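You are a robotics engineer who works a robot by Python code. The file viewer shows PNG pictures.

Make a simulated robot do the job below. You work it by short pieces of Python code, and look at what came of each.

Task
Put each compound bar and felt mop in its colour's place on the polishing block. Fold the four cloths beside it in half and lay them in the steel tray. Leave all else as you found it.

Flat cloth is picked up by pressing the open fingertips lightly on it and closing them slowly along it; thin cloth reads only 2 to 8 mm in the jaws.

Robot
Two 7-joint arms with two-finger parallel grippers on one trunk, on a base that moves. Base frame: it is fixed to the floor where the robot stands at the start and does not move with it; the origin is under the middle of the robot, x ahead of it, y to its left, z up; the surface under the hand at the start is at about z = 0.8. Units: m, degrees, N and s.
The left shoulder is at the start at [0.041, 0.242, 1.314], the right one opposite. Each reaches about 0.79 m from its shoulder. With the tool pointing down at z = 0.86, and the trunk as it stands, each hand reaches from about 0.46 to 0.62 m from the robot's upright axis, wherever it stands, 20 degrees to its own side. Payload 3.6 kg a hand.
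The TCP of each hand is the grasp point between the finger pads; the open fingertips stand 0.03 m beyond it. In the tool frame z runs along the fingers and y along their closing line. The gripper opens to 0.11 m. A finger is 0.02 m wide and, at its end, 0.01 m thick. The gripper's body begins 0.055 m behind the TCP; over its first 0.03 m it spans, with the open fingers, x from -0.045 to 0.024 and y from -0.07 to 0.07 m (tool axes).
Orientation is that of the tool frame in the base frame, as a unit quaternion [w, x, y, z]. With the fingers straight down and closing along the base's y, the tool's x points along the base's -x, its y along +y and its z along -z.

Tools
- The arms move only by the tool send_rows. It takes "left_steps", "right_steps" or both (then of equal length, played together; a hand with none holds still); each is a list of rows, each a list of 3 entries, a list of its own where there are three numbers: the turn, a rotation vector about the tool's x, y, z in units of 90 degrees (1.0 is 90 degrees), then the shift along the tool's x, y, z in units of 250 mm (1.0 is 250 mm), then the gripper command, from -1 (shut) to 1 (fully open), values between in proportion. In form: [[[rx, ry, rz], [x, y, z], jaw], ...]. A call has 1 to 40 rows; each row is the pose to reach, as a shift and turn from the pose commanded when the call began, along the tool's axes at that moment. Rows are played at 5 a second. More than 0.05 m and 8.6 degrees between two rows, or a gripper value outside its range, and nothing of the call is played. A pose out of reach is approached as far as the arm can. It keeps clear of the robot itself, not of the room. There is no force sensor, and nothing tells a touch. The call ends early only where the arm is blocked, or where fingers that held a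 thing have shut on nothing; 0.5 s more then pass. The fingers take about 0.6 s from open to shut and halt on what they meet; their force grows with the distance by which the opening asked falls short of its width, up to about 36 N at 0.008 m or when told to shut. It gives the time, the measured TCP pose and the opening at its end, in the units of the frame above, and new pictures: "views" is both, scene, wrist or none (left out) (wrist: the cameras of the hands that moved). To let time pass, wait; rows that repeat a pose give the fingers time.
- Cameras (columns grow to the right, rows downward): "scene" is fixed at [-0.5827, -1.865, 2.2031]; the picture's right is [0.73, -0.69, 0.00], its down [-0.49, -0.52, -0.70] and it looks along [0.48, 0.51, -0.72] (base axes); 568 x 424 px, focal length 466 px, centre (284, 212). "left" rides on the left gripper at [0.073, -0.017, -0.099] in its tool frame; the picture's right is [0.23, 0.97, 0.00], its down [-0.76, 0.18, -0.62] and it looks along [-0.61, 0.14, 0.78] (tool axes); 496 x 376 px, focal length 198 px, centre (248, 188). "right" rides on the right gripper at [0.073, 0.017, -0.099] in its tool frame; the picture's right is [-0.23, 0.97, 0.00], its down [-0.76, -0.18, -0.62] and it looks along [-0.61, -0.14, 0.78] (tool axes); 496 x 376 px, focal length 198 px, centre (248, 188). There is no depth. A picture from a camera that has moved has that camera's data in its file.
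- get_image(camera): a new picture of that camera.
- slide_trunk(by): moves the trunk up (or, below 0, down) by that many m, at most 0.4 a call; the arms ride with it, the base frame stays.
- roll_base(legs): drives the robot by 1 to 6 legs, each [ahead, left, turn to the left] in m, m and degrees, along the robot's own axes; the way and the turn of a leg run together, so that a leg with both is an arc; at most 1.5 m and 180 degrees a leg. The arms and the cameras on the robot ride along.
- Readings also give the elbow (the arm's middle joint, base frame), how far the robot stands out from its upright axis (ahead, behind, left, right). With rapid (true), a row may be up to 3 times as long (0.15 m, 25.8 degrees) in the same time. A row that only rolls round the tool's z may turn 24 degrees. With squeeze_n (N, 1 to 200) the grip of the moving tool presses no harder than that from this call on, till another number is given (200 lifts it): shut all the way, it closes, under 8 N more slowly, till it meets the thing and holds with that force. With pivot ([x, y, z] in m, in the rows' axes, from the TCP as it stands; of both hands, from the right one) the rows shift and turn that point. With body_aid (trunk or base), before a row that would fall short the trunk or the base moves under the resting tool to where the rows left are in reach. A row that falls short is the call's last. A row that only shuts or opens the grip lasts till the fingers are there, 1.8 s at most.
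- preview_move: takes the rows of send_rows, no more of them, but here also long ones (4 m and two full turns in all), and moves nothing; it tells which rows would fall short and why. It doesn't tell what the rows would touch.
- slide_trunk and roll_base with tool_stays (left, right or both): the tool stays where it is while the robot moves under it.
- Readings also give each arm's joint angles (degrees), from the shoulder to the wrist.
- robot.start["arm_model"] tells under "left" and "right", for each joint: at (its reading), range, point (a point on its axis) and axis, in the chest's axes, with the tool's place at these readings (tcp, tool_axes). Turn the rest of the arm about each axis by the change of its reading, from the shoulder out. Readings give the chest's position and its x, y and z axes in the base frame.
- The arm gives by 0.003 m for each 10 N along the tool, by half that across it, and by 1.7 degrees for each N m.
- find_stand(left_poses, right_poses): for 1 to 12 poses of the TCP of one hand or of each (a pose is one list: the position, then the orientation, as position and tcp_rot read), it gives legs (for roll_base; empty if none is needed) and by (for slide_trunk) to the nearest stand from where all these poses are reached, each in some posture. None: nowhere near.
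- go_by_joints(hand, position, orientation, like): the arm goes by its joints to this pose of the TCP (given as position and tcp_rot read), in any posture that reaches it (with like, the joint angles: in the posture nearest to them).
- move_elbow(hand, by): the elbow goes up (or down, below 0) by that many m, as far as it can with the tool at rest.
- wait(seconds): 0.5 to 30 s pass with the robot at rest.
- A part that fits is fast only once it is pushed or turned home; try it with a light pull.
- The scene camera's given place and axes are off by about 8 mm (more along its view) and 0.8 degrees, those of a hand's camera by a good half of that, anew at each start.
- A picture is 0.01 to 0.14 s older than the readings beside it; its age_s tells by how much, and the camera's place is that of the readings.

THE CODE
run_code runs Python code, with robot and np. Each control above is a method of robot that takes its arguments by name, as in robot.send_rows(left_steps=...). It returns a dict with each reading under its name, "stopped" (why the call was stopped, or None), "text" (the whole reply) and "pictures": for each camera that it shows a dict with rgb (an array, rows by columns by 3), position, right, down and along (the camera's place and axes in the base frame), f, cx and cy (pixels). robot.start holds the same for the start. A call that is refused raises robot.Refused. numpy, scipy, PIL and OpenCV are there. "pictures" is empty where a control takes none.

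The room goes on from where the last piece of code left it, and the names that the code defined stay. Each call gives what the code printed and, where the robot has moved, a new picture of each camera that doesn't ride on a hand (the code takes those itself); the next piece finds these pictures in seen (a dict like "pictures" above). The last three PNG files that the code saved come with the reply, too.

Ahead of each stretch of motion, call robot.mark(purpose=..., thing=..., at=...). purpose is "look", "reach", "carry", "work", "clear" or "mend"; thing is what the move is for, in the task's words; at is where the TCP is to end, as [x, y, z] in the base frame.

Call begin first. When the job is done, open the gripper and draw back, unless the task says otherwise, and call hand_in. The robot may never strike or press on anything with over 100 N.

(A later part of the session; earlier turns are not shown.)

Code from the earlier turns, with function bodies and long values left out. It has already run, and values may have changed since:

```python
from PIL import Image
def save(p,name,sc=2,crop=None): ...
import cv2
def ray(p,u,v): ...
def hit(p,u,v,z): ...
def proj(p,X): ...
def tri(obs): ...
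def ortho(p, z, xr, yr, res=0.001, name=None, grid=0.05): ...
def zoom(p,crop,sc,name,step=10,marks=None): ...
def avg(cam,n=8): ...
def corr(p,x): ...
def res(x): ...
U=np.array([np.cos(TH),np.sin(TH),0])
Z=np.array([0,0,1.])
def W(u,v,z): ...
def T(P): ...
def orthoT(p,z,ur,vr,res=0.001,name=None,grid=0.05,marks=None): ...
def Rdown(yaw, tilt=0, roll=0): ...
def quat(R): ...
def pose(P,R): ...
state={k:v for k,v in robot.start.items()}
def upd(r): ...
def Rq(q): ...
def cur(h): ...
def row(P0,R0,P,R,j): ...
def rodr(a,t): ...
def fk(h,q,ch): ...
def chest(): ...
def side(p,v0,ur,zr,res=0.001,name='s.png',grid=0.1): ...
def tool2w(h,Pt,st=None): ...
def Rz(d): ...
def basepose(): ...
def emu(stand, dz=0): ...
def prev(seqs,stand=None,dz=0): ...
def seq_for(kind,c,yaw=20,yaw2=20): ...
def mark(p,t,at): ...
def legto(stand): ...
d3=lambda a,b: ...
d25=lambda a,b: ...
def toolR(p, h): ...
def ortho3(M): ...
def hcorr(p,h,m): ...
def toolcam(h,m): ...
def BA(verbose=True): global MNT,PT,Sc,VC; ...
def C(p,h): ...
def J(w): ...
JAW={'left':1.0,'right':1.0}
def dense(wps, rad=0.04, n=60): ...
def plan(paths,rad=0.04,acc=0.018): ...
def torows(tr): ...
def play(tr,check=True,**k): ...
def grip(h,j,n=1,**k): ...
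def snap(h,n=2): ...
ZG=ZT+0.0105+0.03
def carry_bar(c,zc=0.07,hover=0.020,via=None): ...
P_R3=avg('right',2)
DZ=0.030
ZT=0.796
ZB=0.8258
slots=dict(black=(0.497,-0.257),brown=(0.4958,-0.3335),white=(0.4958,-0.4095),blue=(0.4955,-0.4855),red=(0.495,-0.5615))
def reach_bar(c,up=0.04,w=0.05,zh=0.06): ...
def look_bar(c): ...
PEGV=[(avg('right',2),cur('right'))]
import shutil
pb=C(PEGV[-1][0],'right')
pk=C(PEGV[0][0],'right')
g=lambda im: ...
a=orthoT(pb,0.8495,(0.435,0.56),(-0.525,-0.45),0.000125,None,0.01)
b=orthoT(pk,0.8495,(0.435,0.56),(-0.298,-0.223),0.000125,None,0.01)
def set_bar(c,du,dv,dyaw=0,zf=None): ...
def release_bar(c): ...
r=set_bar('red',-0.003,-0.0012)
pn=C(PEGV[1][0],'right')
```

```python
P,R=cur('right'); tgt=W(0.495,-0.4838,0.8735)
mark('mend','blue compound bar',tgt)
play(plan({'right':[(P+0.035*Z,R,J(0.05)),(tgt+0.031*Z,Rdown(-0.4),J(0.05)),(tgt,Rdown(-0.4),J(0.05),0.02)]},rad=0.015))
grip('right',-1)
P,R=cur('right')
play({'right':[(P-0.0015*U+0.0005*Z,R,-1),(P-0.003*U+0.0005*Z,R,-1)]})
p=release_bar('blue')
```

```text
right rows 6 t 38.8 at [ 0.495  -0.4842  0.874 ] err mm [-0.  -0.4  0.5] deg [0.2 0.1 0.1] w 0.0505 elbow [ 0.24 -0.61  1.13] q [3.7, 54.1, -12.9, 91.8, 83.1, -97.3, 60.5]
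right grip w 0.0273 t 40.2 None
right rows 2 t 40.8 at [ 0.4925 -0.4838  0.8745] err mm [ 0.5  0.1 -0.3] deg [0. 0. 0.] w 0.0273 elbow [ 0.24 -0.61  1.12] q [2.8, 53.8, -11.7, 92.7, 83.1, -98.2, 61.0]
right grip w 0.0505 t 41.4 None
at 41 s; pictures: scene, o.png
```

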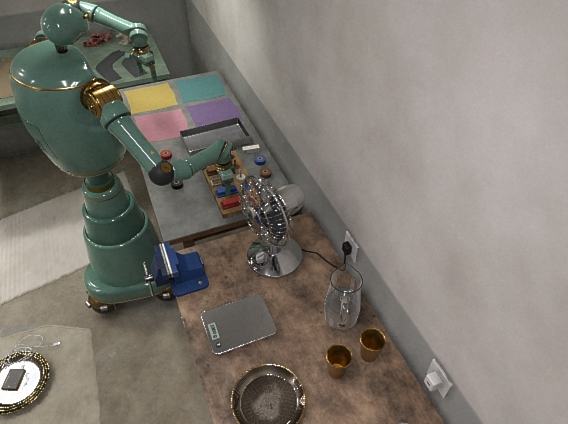

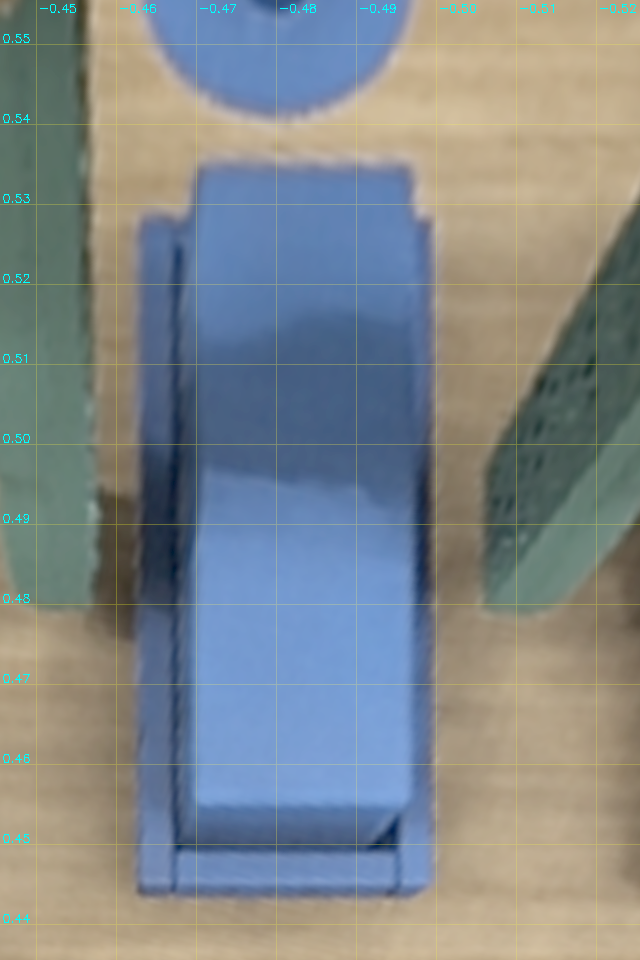

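```python
ims=[]
for raw in [P_R3]+[a for a,b in PEGV]:
    ims.append(orthoT(C(raw,'right'),ZB+0.0007,(0.55,0.62),(-0.60,-0.22),0.00025,None,0.01))
Image.fromarray(g(np.vstack(ims))).save('o.png')
pb=C(PEGV[2][0],'right'); pn=C(PEGV[1][0],'right')
def heightAt(p,uv,base):
    zs=np.linspace(0.8,0.95,601); pr=proj(p,np.c_[np.tile(base[:2],(601,1)),zs]); d=np.linalg.norm(pr-uv,axis=1); return zs[d.argmin()],d.min()
print(heightAt(pb,d3(1304,660),W(0.5825,-0.409,0)),heightAt(pn,d3(1312,659),W(0.583,-0.333,0)))
print('blue mop',T(hit(pb,*d3(1376,729),0.8184)))
print('white bar',[np.round(T(hit(pn,*d3(*a),0.8196)),4) for a in[(1362,765),(1415,766),(1462,651)]])
for nm,pp,cs in(('R0',VC['R0'],None),):pass
a=orthoT(pn,0.8196,(0.62,0.8),(-0.36,-0.12),0.0003,'o2.png',0.02)
```

```text
(np.float64(0.87125), np.float64(1.5003672148510694)) (np.float64(0.87125), np.float64(1.534133586171093))
blue mop [ 0.71513452 -0.30421614  0.8184    ]
white bar [array([ 0.742 , -0.2282,  0.8196]), array([ 0.7486, -0.2029,  0.8196]), array([ 0.6608, -0.2202,  0.8196])]
at 41 s; pictures: o.png, o2.png
```

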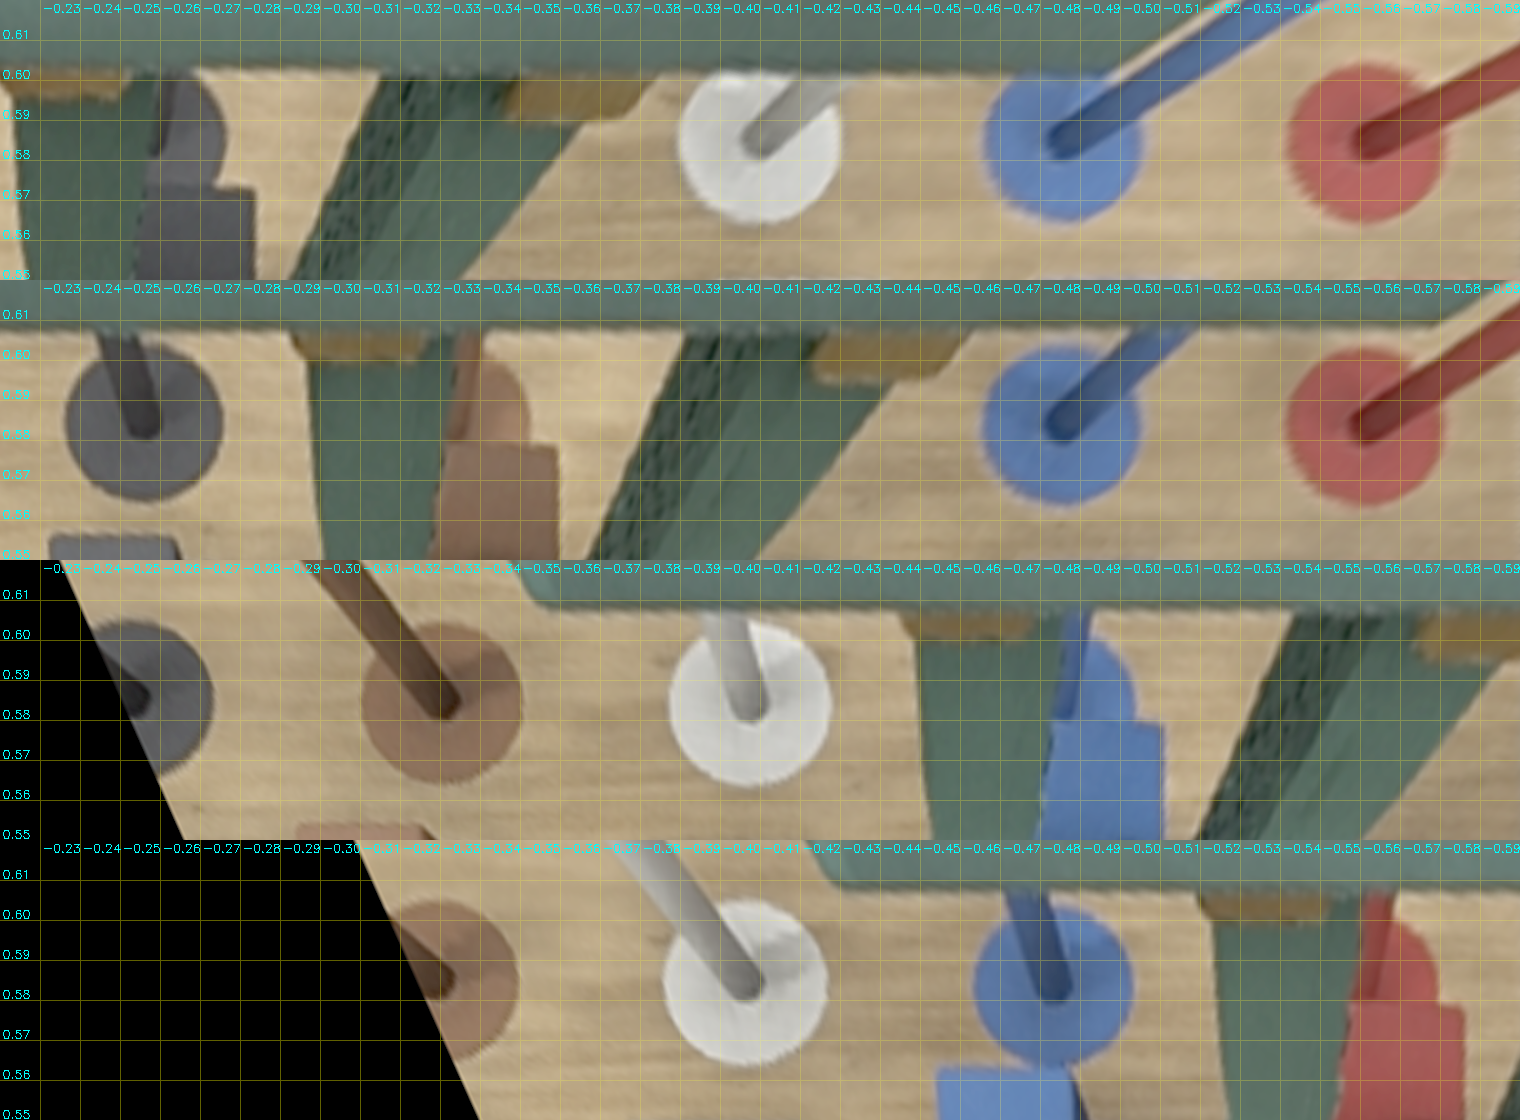

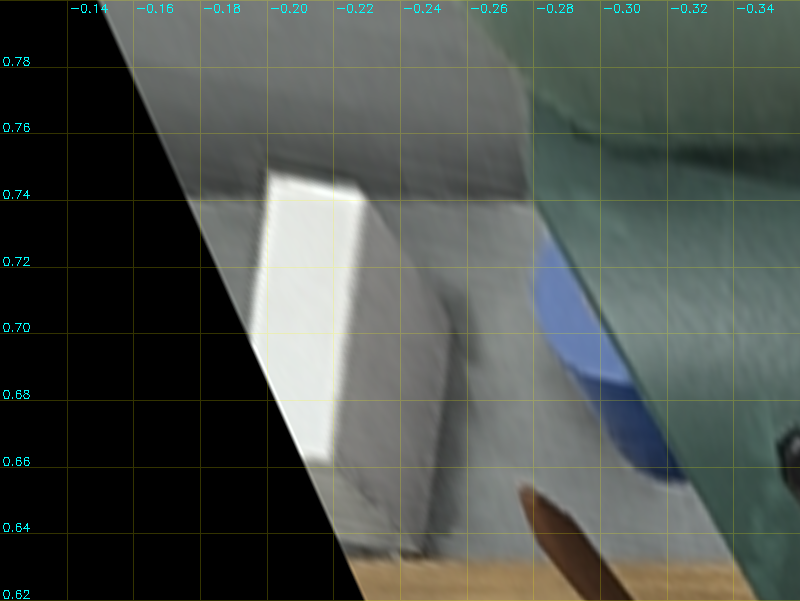

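```python
pegs=dict(black=(0.5845,-0.256),brown=(0.5842,-0.3315),white=(0.584,-0.408),blue=(0.584,-0.4838),red=(0.5835,-0.560))
mops=dict(black=(0.3095,-0.3245),red=(0.312,-0.1016),white=(0.2435,-0.2075),blue=(0.713,-0.308),brown=(0.70,-0.408))
ZM=ZT+0.005+0.03; MT=0.8184
def circ(c,r,n=12): return [(c[0]+r*np.cos(a),c[1]+r*np.sin(a)) for a in np.arange(n)*2*np.pi/n]
def reach_mop(c,R=None,up=0.04,zh=0.065,via=None):
    u,v=mops[c]; P,R0=cur('right'); R=Rdown(0) if R is None else R
    mark('reach',c+' felt mop',W(u,v,ZM))
    play(plan({'right':[(P+up*Z,R0,JAW['right'])]+(via or [])+[(W(u,v,ZM+zh),R,J(0.078)),(W(u,v,ZM),R,J(0.078),0.025)]},rad=0.03))
    p=snap('right'); orthoT(p,MT,(u-0.05,u+0.05),(v-0.06,v+0.06),0.0002,'g.png',0.01,marks=[T(cur('right')[0])]); return p
def hubfit(p,z,c,rad=0.02):
    res=0.0001; im=orthoT(p,z,(c[0]-rad,c[0]+rad),(c[1]-rad,c[1]+rad),res,None,0).astype(float)
    return im
def look_mop(c):
    p=snap('right',3); su,sv=pegs[c]; P,R=cur('right')
    a=orthoT(p,ZB+0.0007,(su-0.035,su+0.035),(sv-0.105,sv+0.105),0.00014,None,0.01,marks=sum([circ(pegs[k],0.02) for k in pegs],[]))
    zt=P[2]-(ZGRIP-MT)
    b=orthoT(p,zt,(su-0.035,su+0.035),(sv-0.0525,sv+0.0525),0.00007,None,0.01,marks=circ((su,sv),0.012,8)+circ((su,sv),0.027,8)+[(su,sv)])
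    n=min(a.shape[1],b.shape[1]); Image.fromarray(g(np.vstack([a[:,:n],b[:,:n]]))).save('o.png'); zoom(p,(0,0,496,280),3,'r.png',20); return p
def carry_mop(c,R=None,via=None,zc=0.935):
    global ZGRIP
    P,R0=cur('right'); ZGRIP=P[2]; su,sv=pegs[c]; R=Rdown(0) if R is None else R
    mark('carry',c+' felt mop',W(su,sv,ZM+0.031))
    play(plan({'right':[(np.r_[P[:2],zc-0.02],R0,-1)]+(via or [])+[(W(su,sv,zc),R,-1),(W(su,sv,0.916),R,-1,0.02)]},rad=[0.045]+[0.03]*len(via or [])+[0.015]))
    return look_mop(c)
p=reach_mop('black')
r=grip('right',-1)
assert 0.048<r['right_gripper_width']<0.058
p=carry_mop('black')
```

```text
right rows 11 t 44.1 at [ 0.3099 -0.3243  0.8311] err mm [0.4 0.2 0.1] deg [-0.2 -0.3 -0.3] w 0.0784 elbow [ 0.17 -0.58  1.07] q [-7.3, 41.2, -32.7, 119.6, 58.6, -103.4, 97.1]
right grip w 0.0465 t 46.0 None
Traceback (most recent call last):
  File "code24", line 28, in <module>
    assert 0.048<r['right_gripper_width']<0.058
           ^^^^^^^^^^^^^^^^^^^^^^^^^^^^^^^^^^^^
AssertionError
at 46 s; pictures: scene, g.png
```

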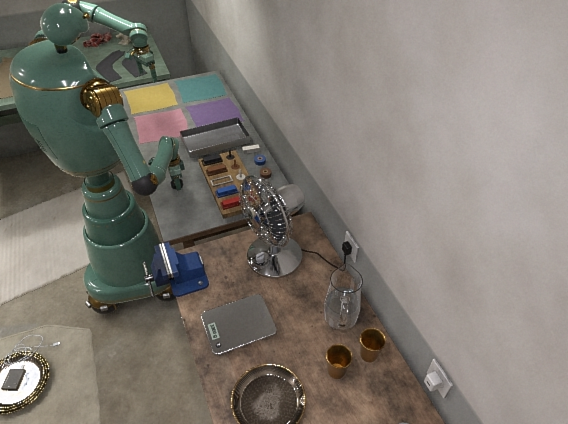

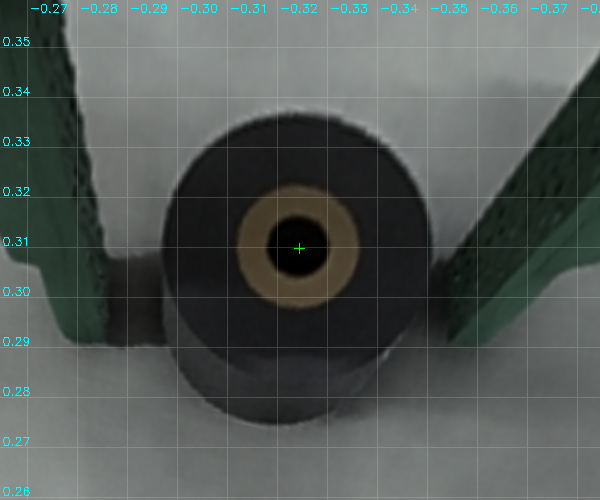

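```python
p=snap('right'); u,v=mops['black']
Image.fromarray(g(orthoT(p,MT,(u-0.05,u+0.05),(v-0.06,v+0.06),0.000125,None,0.01,marks=[T(cur('right')[0])]))).save('g.png'); zoom(g(p['rgb']),(160,90,340,250),6,'r.png',20)
print(cur('right')[0],state['right_gripper_width'])
```

```text
[ 0.1687 -0.4158  0.8309] 0.0465
at 46 s; pictures: g.png, r.png
```

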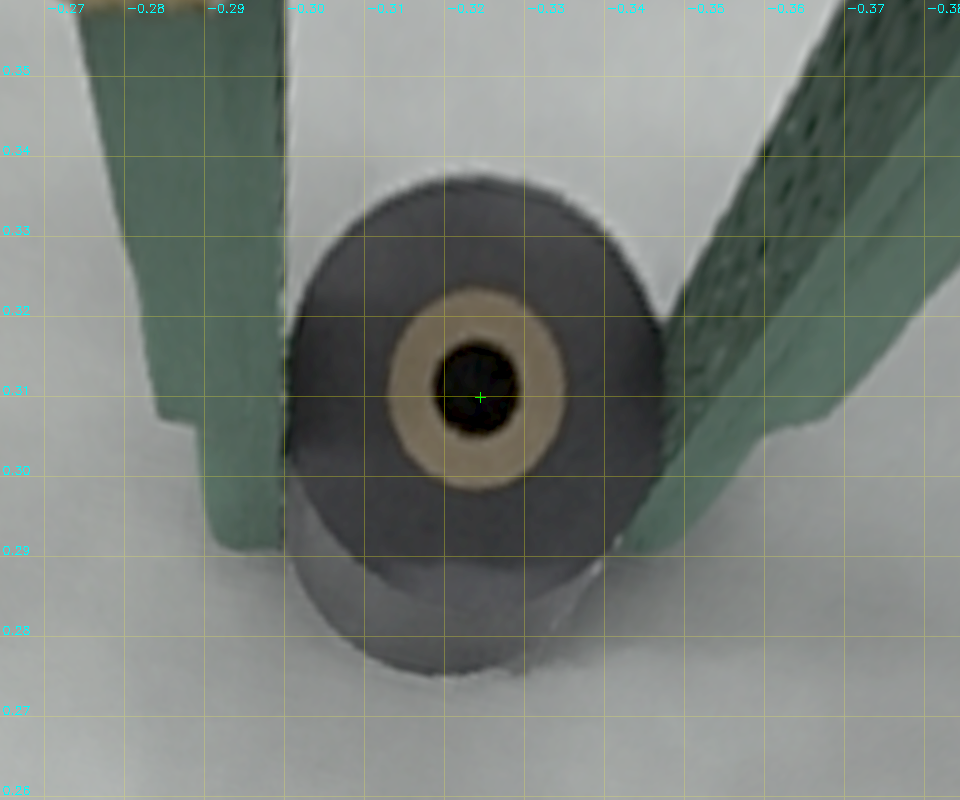

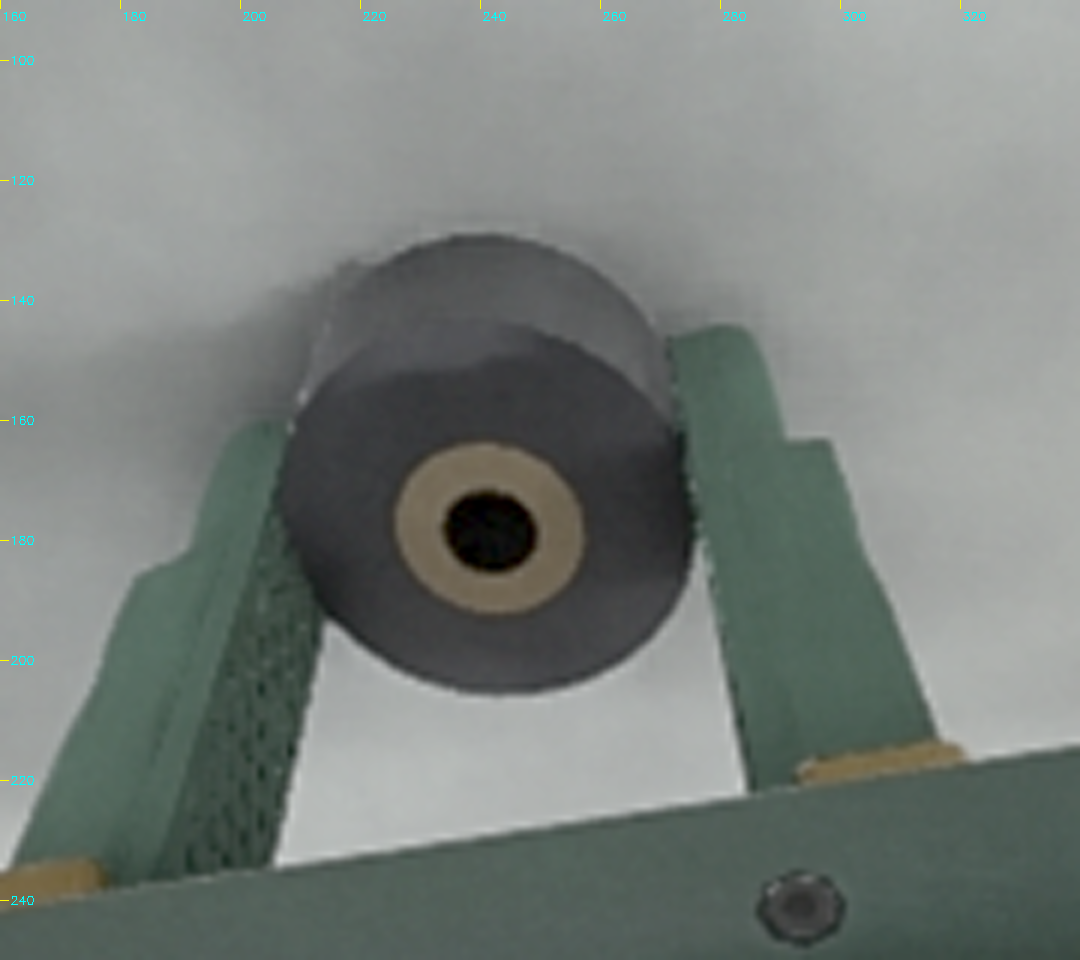

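```python
def carry_mop(c,R=None,via=None,zc=0.935,**k):
    global ZGRIP
    P,R0=cur('right'); ZGRIP=P[2]; su,sv=pegs[c]; R=Rdown(0) if R is None else R
    mark('carry',c+' felt mop',W(su,sv,ZM+0.031))
    play(plan({'right':[(np.r_[P[:2],zc-0.02],R0,-1)]+(via or [])+[(W(su,sv,zc),R,-1),(W(su,sv,0.916),R,-1,0.02)]},rad=[0.045]+[0.03]*len(via or [])+[0.015]),**k)
    return look_mop(c)
# lowest point of the mop over the block's edge and the bars must clear 0.85
p=carry_mop('black',zc=0.94,squeeze_n=7)
```

```text
right rows 12 t 48.8 at [ 0.5845 -0.2548  0.9149] err mm [ 0.   1.2 -1.1] deg [-0.1  0.1  0.3] w 0.0471 elbow [ 0.35 -0.42  1.1 ] q [41.2, 24.4, -30.6, 70.4, 76.4, -118.0, 78.4]
at 49 s; pictures: scene, o.png, r.png
```

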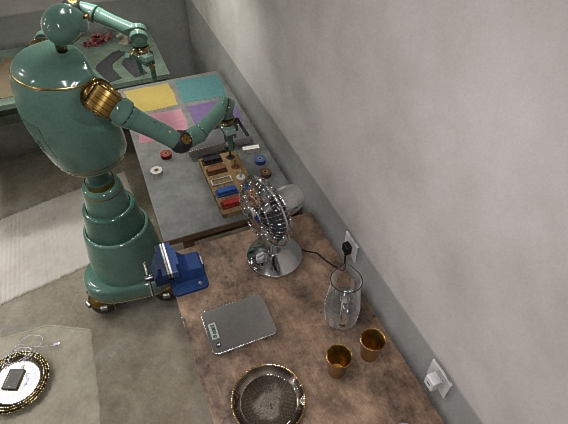

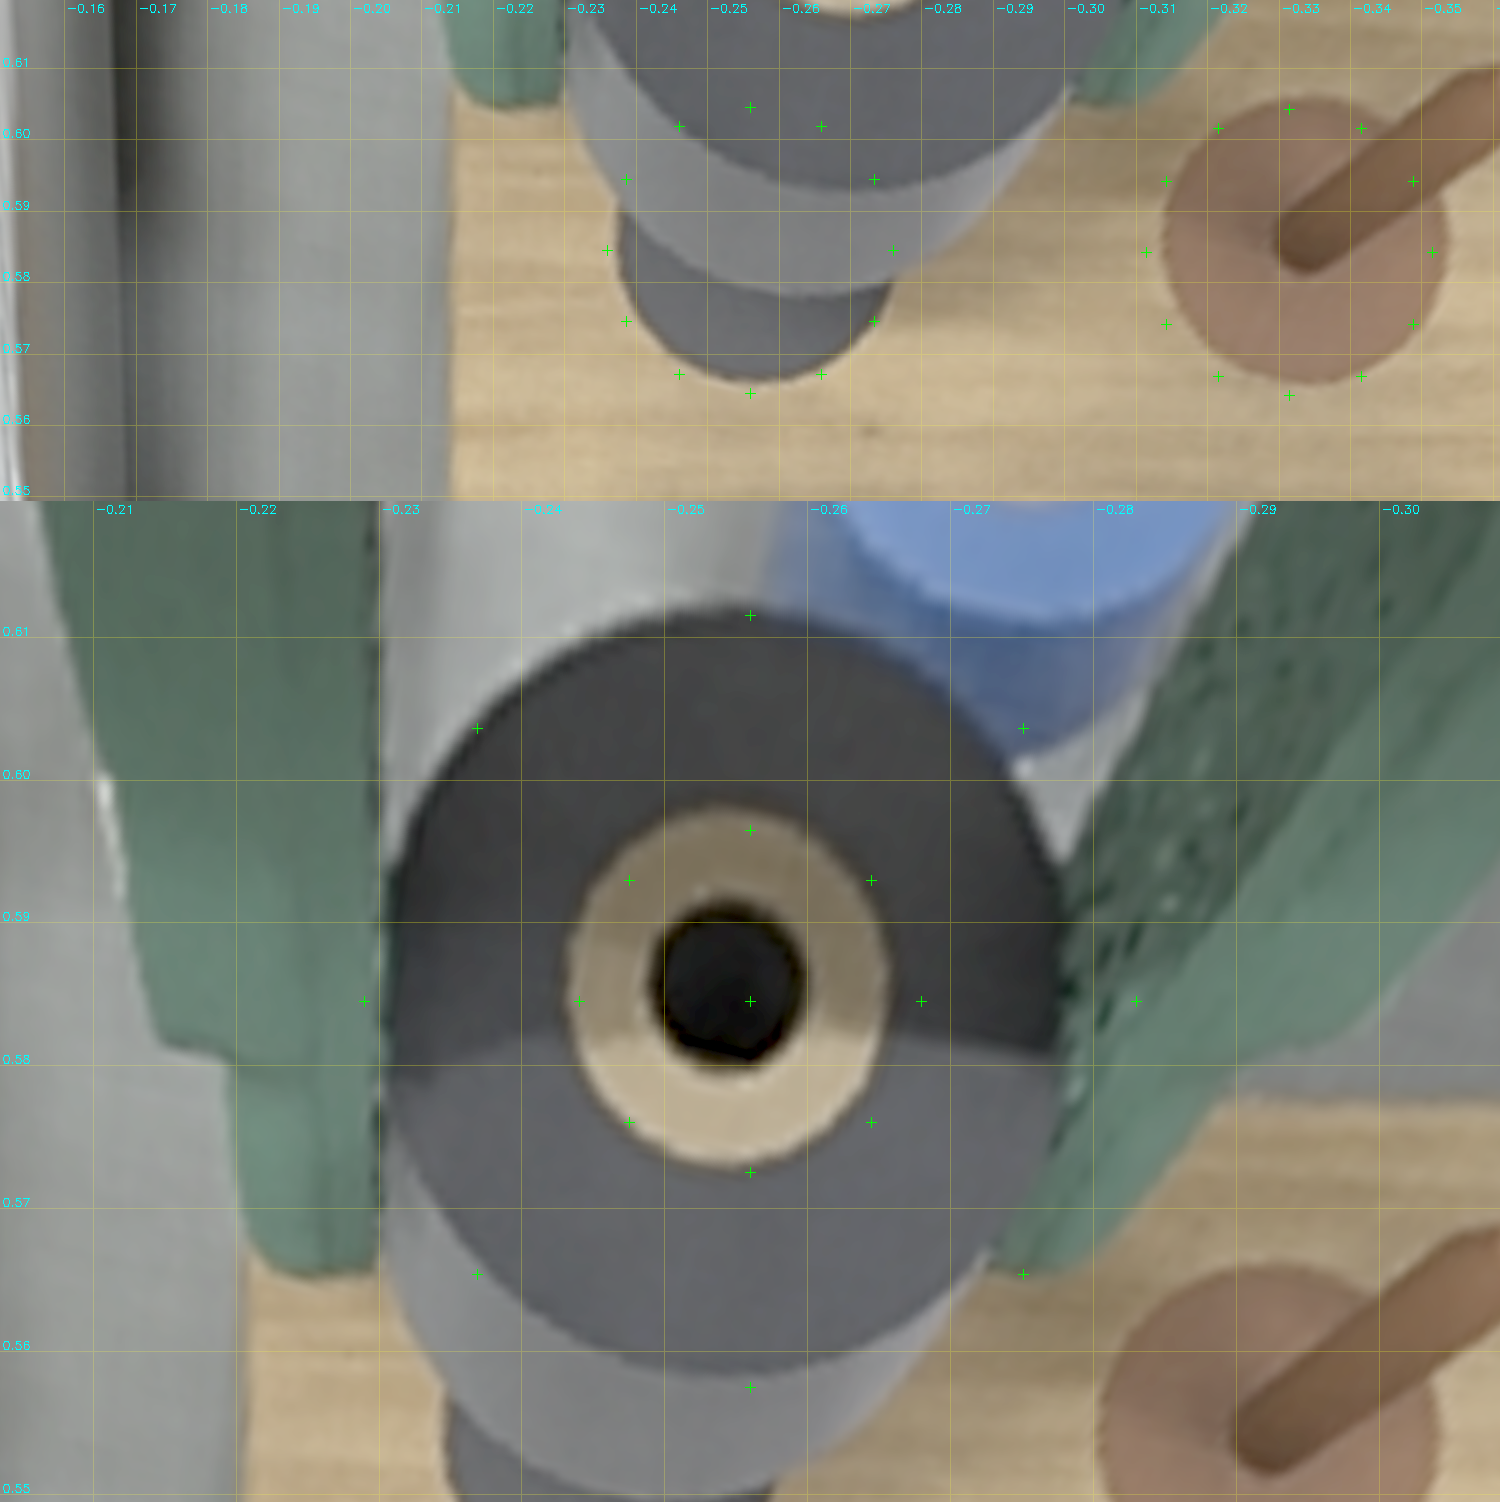

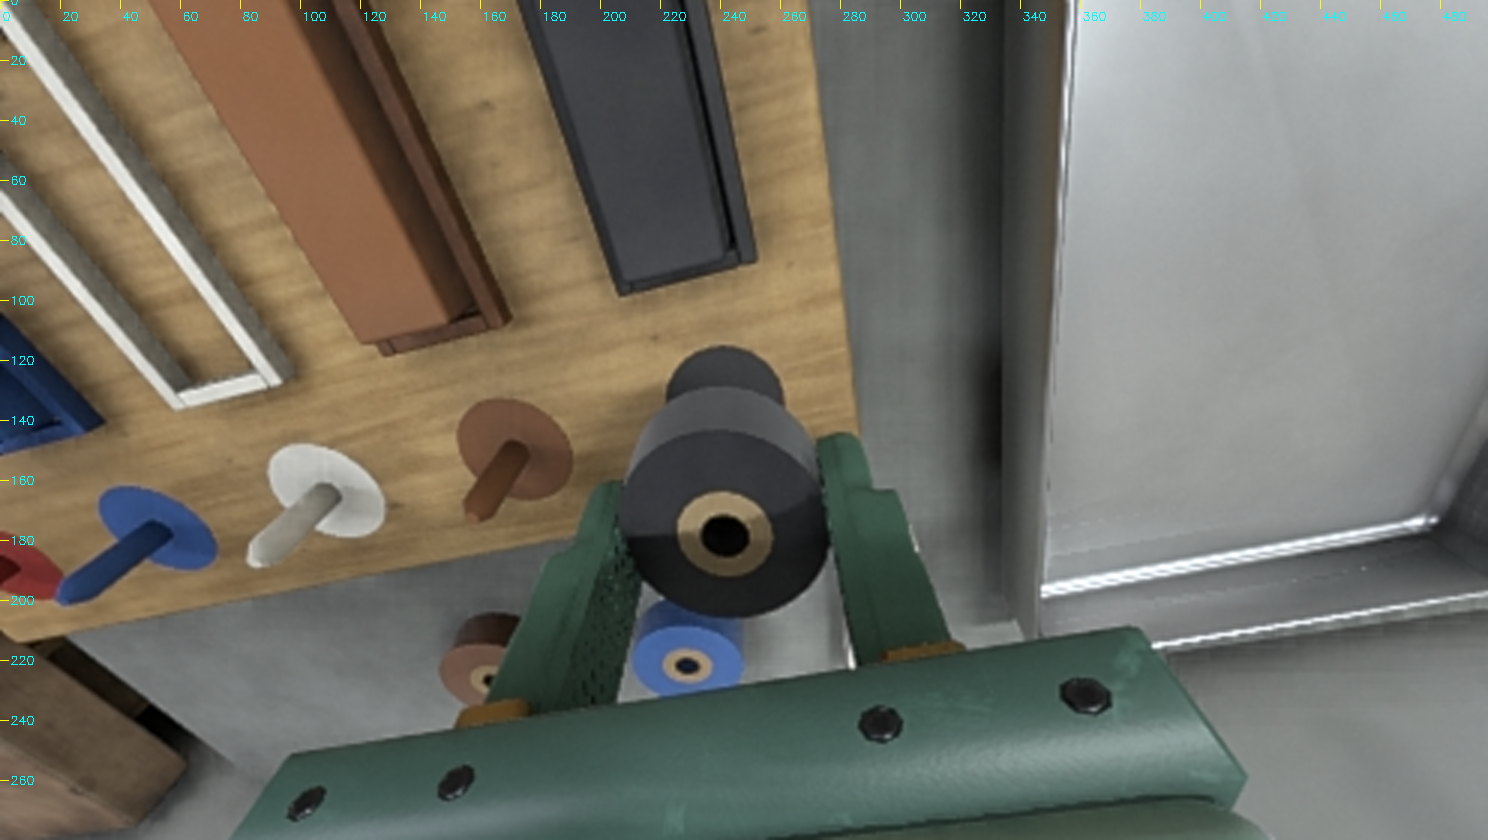

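```python
PK=(avg('right',2),cur('right'))
def set_mop(c,du,dv,zf=None):
    P,R=cur('right'); t=T(P); zf=ZGRIP+0.0315 if zf is None else zf; u,v=t[0]+du,t[1]+dv
    zs=[t[2]-0.002,t[2]-0.006,t[2]-0.012,t[2]-0.02]; zs+=list(np.linspace(zs[-1],zf+0.003,4)[1:])+[zf]
    r=play({'right':[(W(u,v,z),R,-1) for z in zs]})
    p=snap('right'); zoom(g(p['rgb']),(130,70,370,250),5,'r.png',20); return r
r=set_mop('black',0.0004,-0.003)
```

```text
right rows 8 t 51.0 at [ 0.5849 -0.258   0.8627] err mm [-0.  -0.2  0.3] deg [-0.  -0.1 -0.1] w 0.0471 elbow [ 0.34 -0.41  1.09] q [40.2, 22.3, -32.3, 61.2, 68.4, -105.1, 69.0]
at 51 s; pictures: scene, r.png
```

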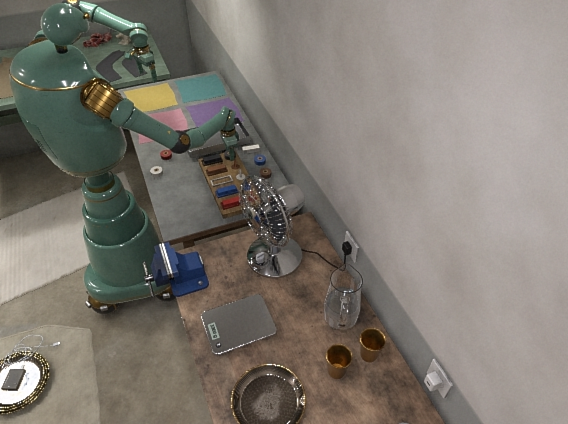

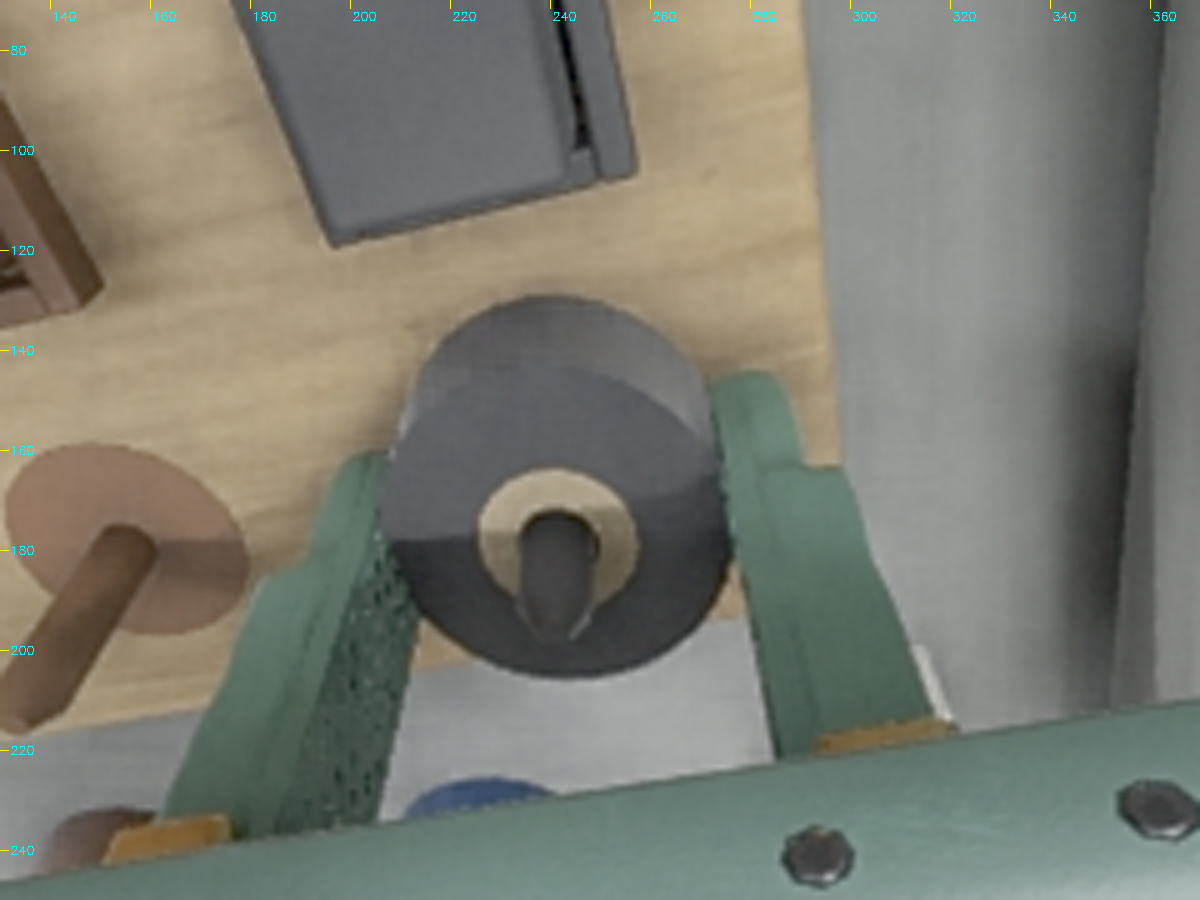

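```python
def release_mop(c):
    P,R=cur('right'); mark('clear',c+' felt mop',P+0.06*Z); grip('right',J(0.067))
    p=snap('right'); zoom(g(p['rgb']),(130,70,370,250),3,'g0.png',20)
release_mop('black')
p=reach_mop('red',up=0.065,zh=0.07)
r=grip('right',-1,squeeze_n=8)
assert 0.044<r['right_gripper_width']<0.058
p=carry_mop('red',zc=0.935)
```

```text
right grip w 0.067 t 51.6 None
right rows 13 t 54.8 at [ 0.3123 -0.1017  0.8321] err mm [ 0.3 -0.1  1.1] deg [ 0.2  0.2 -0.2] w 0.079 elbow [ 0.24 -0.38  1.02] q [20.6, 10.9, -55.0, 94.6, 60.1, -117.5, 116.4]
right grip w 0.0499 t 57.2 None
right rows 17 t 61.0 at [ 0.584  -0.5597  0.9164] err mm [0.5 0.3 0.4] deg [ 0.1 -0.2  0.3] w 0.0496 elbow [ 0.29 -0.57  1.12] q [21.7, 48.2, -2.5, 66.6, 81.7, -109.9, 41.1]
at 61 s; pictures: scene, g.png, o.png, r.png
```

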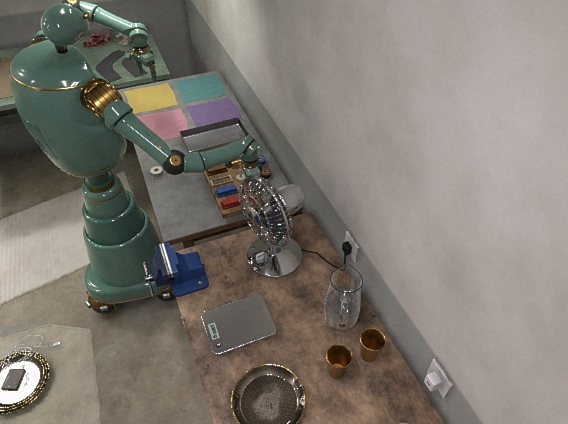

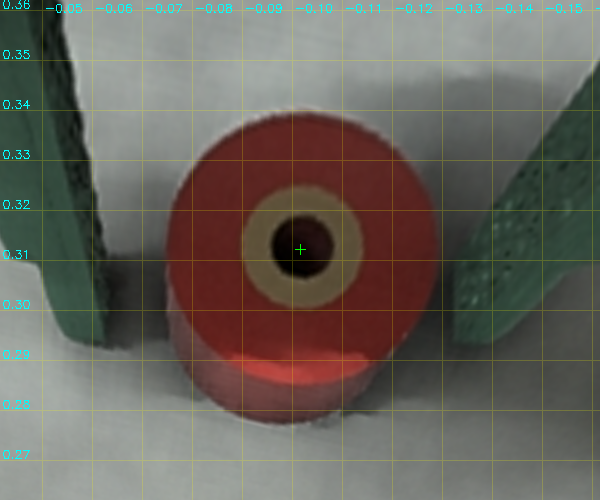

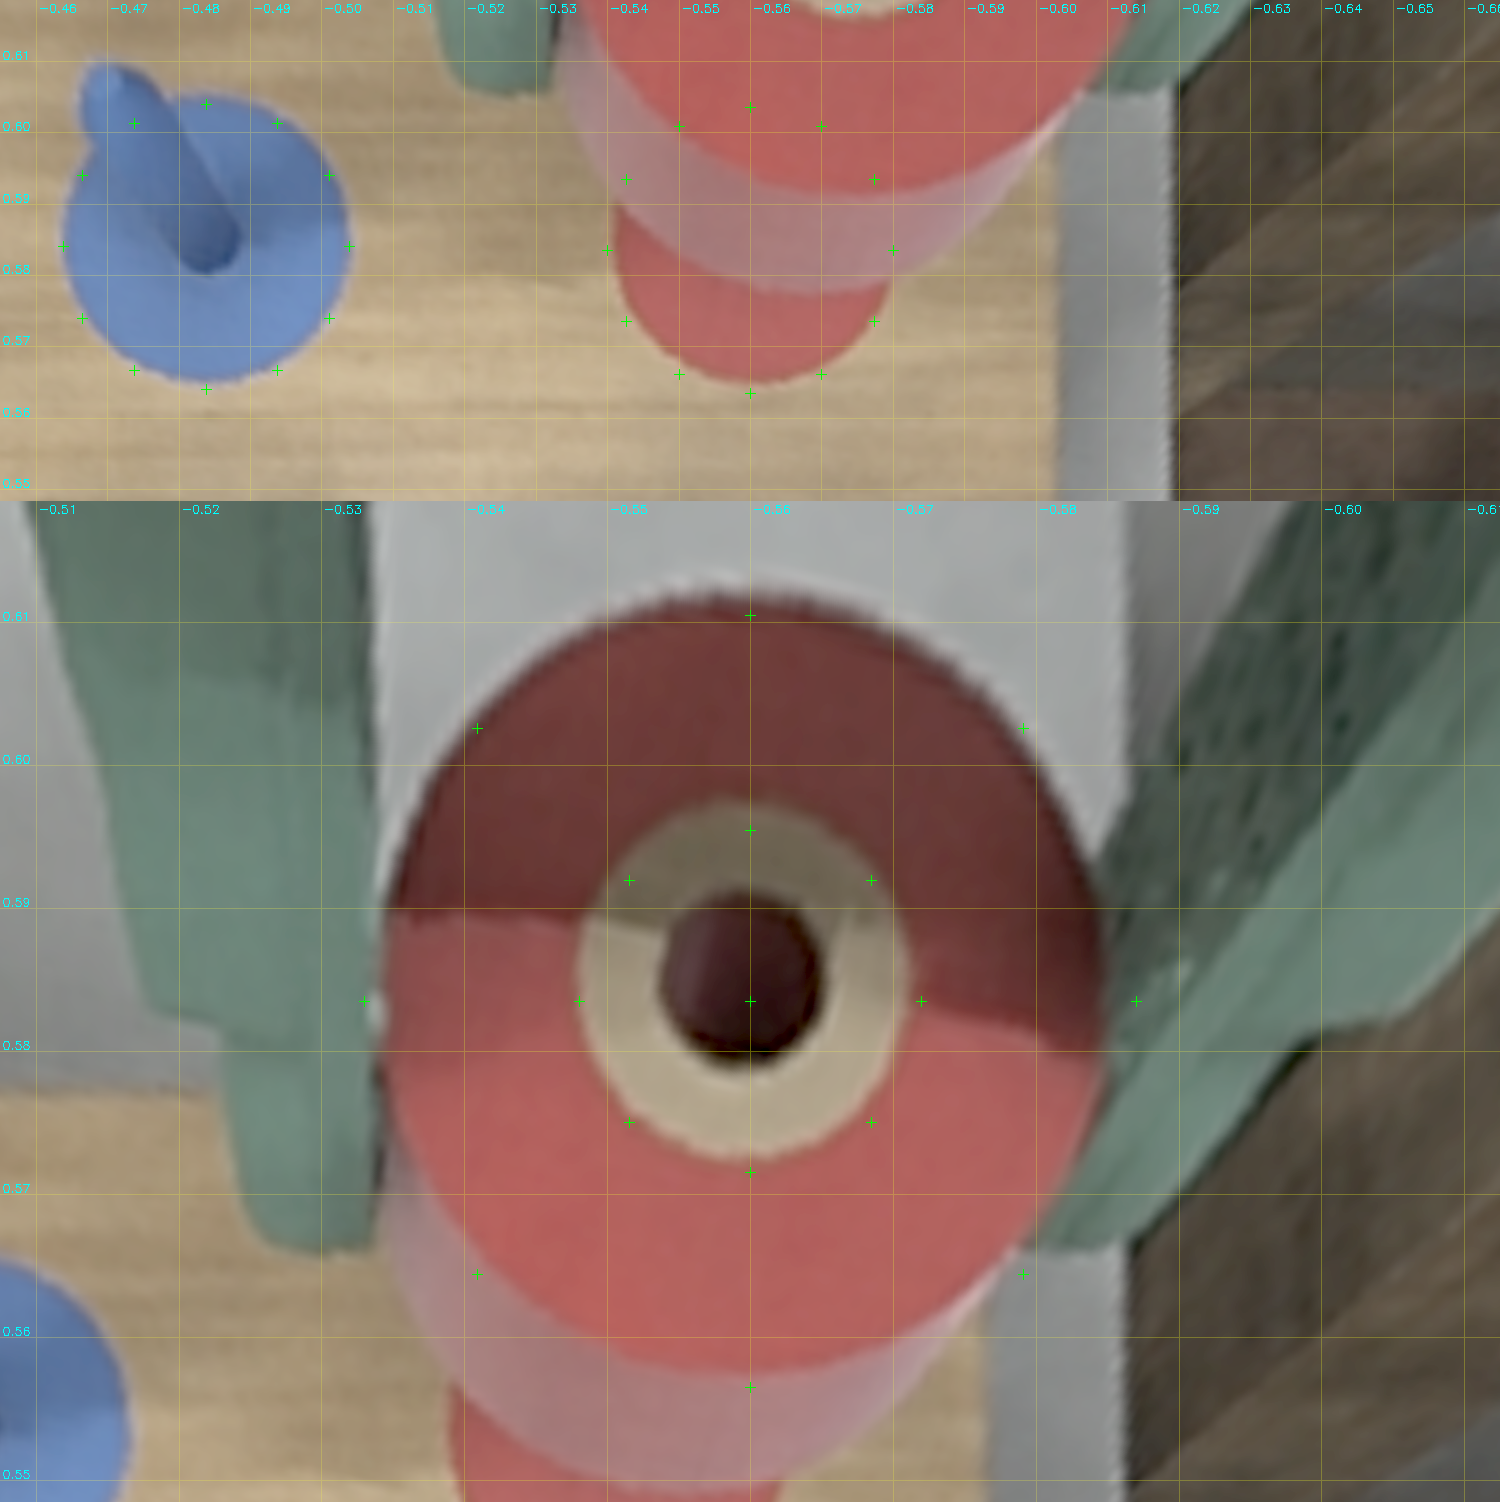

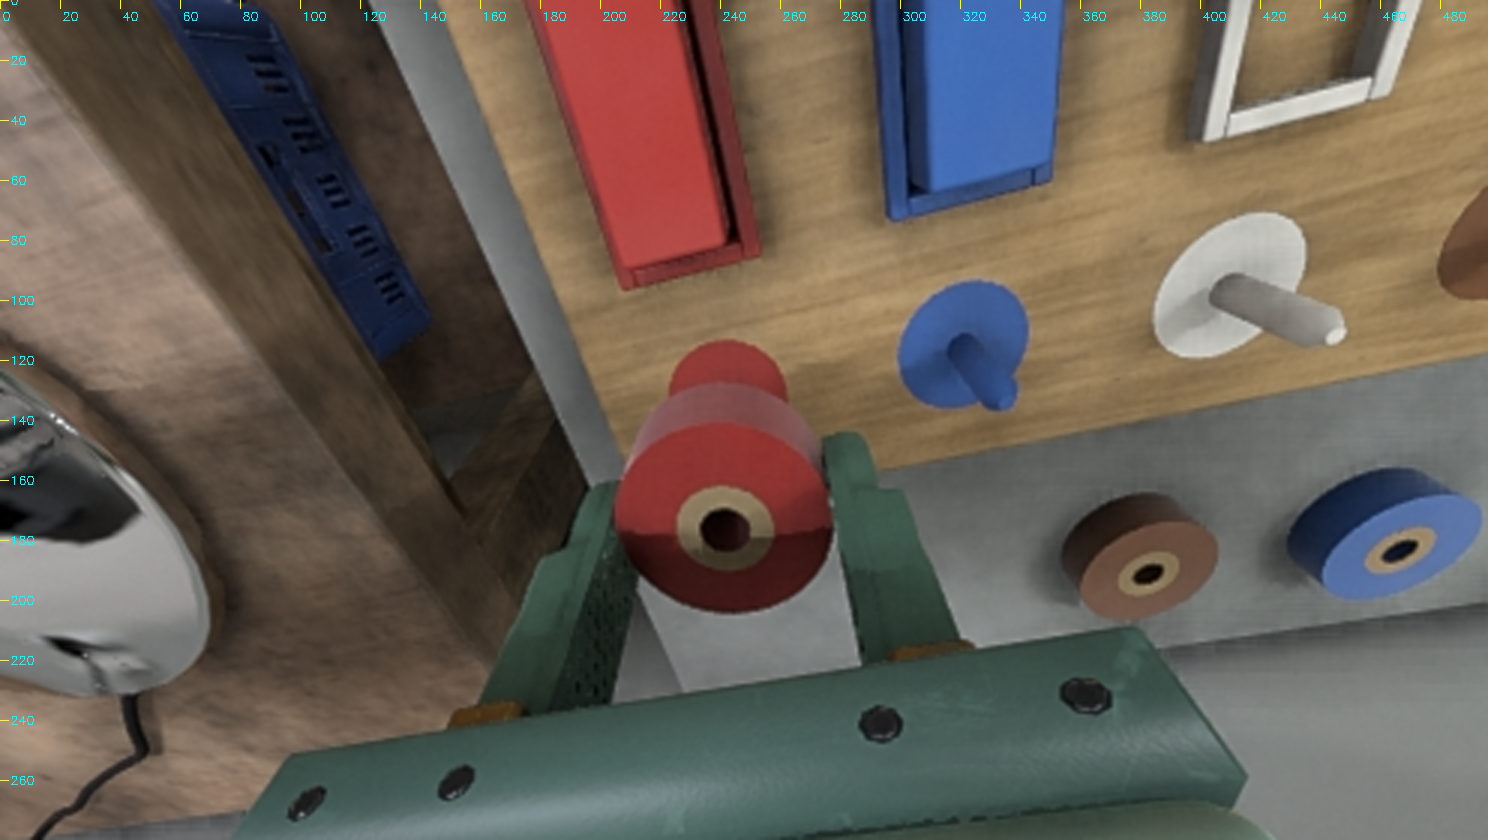

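```python
PR=(avg('right',2),cur('right')); pr=C(PR[0],'right'); pk=C(PK[0],'right')
print('brown',tri([(pr,*d3(1149,574)),(pk,*d3(491,680))]),T(hit(pr,*d3(1149,574),MT)))
print('blue',T(tri([(pr,*d3(1400,551)),(pk,*d3(687,665))])[0]),T(hit(pk,*d3(687,665),MT)))
r=set_mop('red',0.0,-0.001)
assert cur('right')[0][2]<ZGRIP+0.034
shutil.copy('r.png','r_red.png')
release_mop('red')
p=reach_mop('white',R=Rdown(-30),up=0.065,zh=0.065)
r=grip('right',-1,squeeze_n=8)
assert 0.044<r['right_gripper_width']<0.058
pegs['white']=(0.5855,-0.409)
p=carry_mop('white',zc=0.935)
```

```text
brown (array([ 0.50230962, -0.63616606,  0.82239195]), [array([-0.2, -0.6]), array([0.1, 0.5])]) [ 0.70629455 -0.40357782  0.8184    ]
blue [ 0.71199867 -0.30846457  0.82212652] [ 0.71526379 -0.30982769  0.8184    ]
right rows 8 t 62.9 at [ 0.584  -0.5606  0.8645] err mm [0.  0.1 0. ] deg [-0.4 -0.  -0.1] w 0.0496 elbow [ 0.3  -0.55  1.11] q [23.4, 44.4, -5.0, 57.1, 73.8, -99.0, 32.4]
right grip w 0.0673 t 64.3 None
right rows 17 t 68.0 at [ 0.2431 -0.2075  0.8331] err mm [-0.4  0.   2.1] deg [0.2 0.1 0. ] w 0.0763 elbow [ 0.15 -0.48  1.02] q [-2.4, 22.1, -46.3, 117.5, 51.7, -119.8, 143.0]
right grip w 0.0499 t 70.5 None
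right rows 14 t 73.8 at [ 0.5855 -0.4093  0.9143] err mm [-0.  -0.3 -1.7] deg [ 0.   0.1 -0.1] w 0.0499 elbow [ 0.31 -0.49  1.09] q [27.9, 33.5, -8.3, 76.0, 76.3, -122.0, 62.7]
at 74 s; pictures: scene, g.png, o.png, r.png
```

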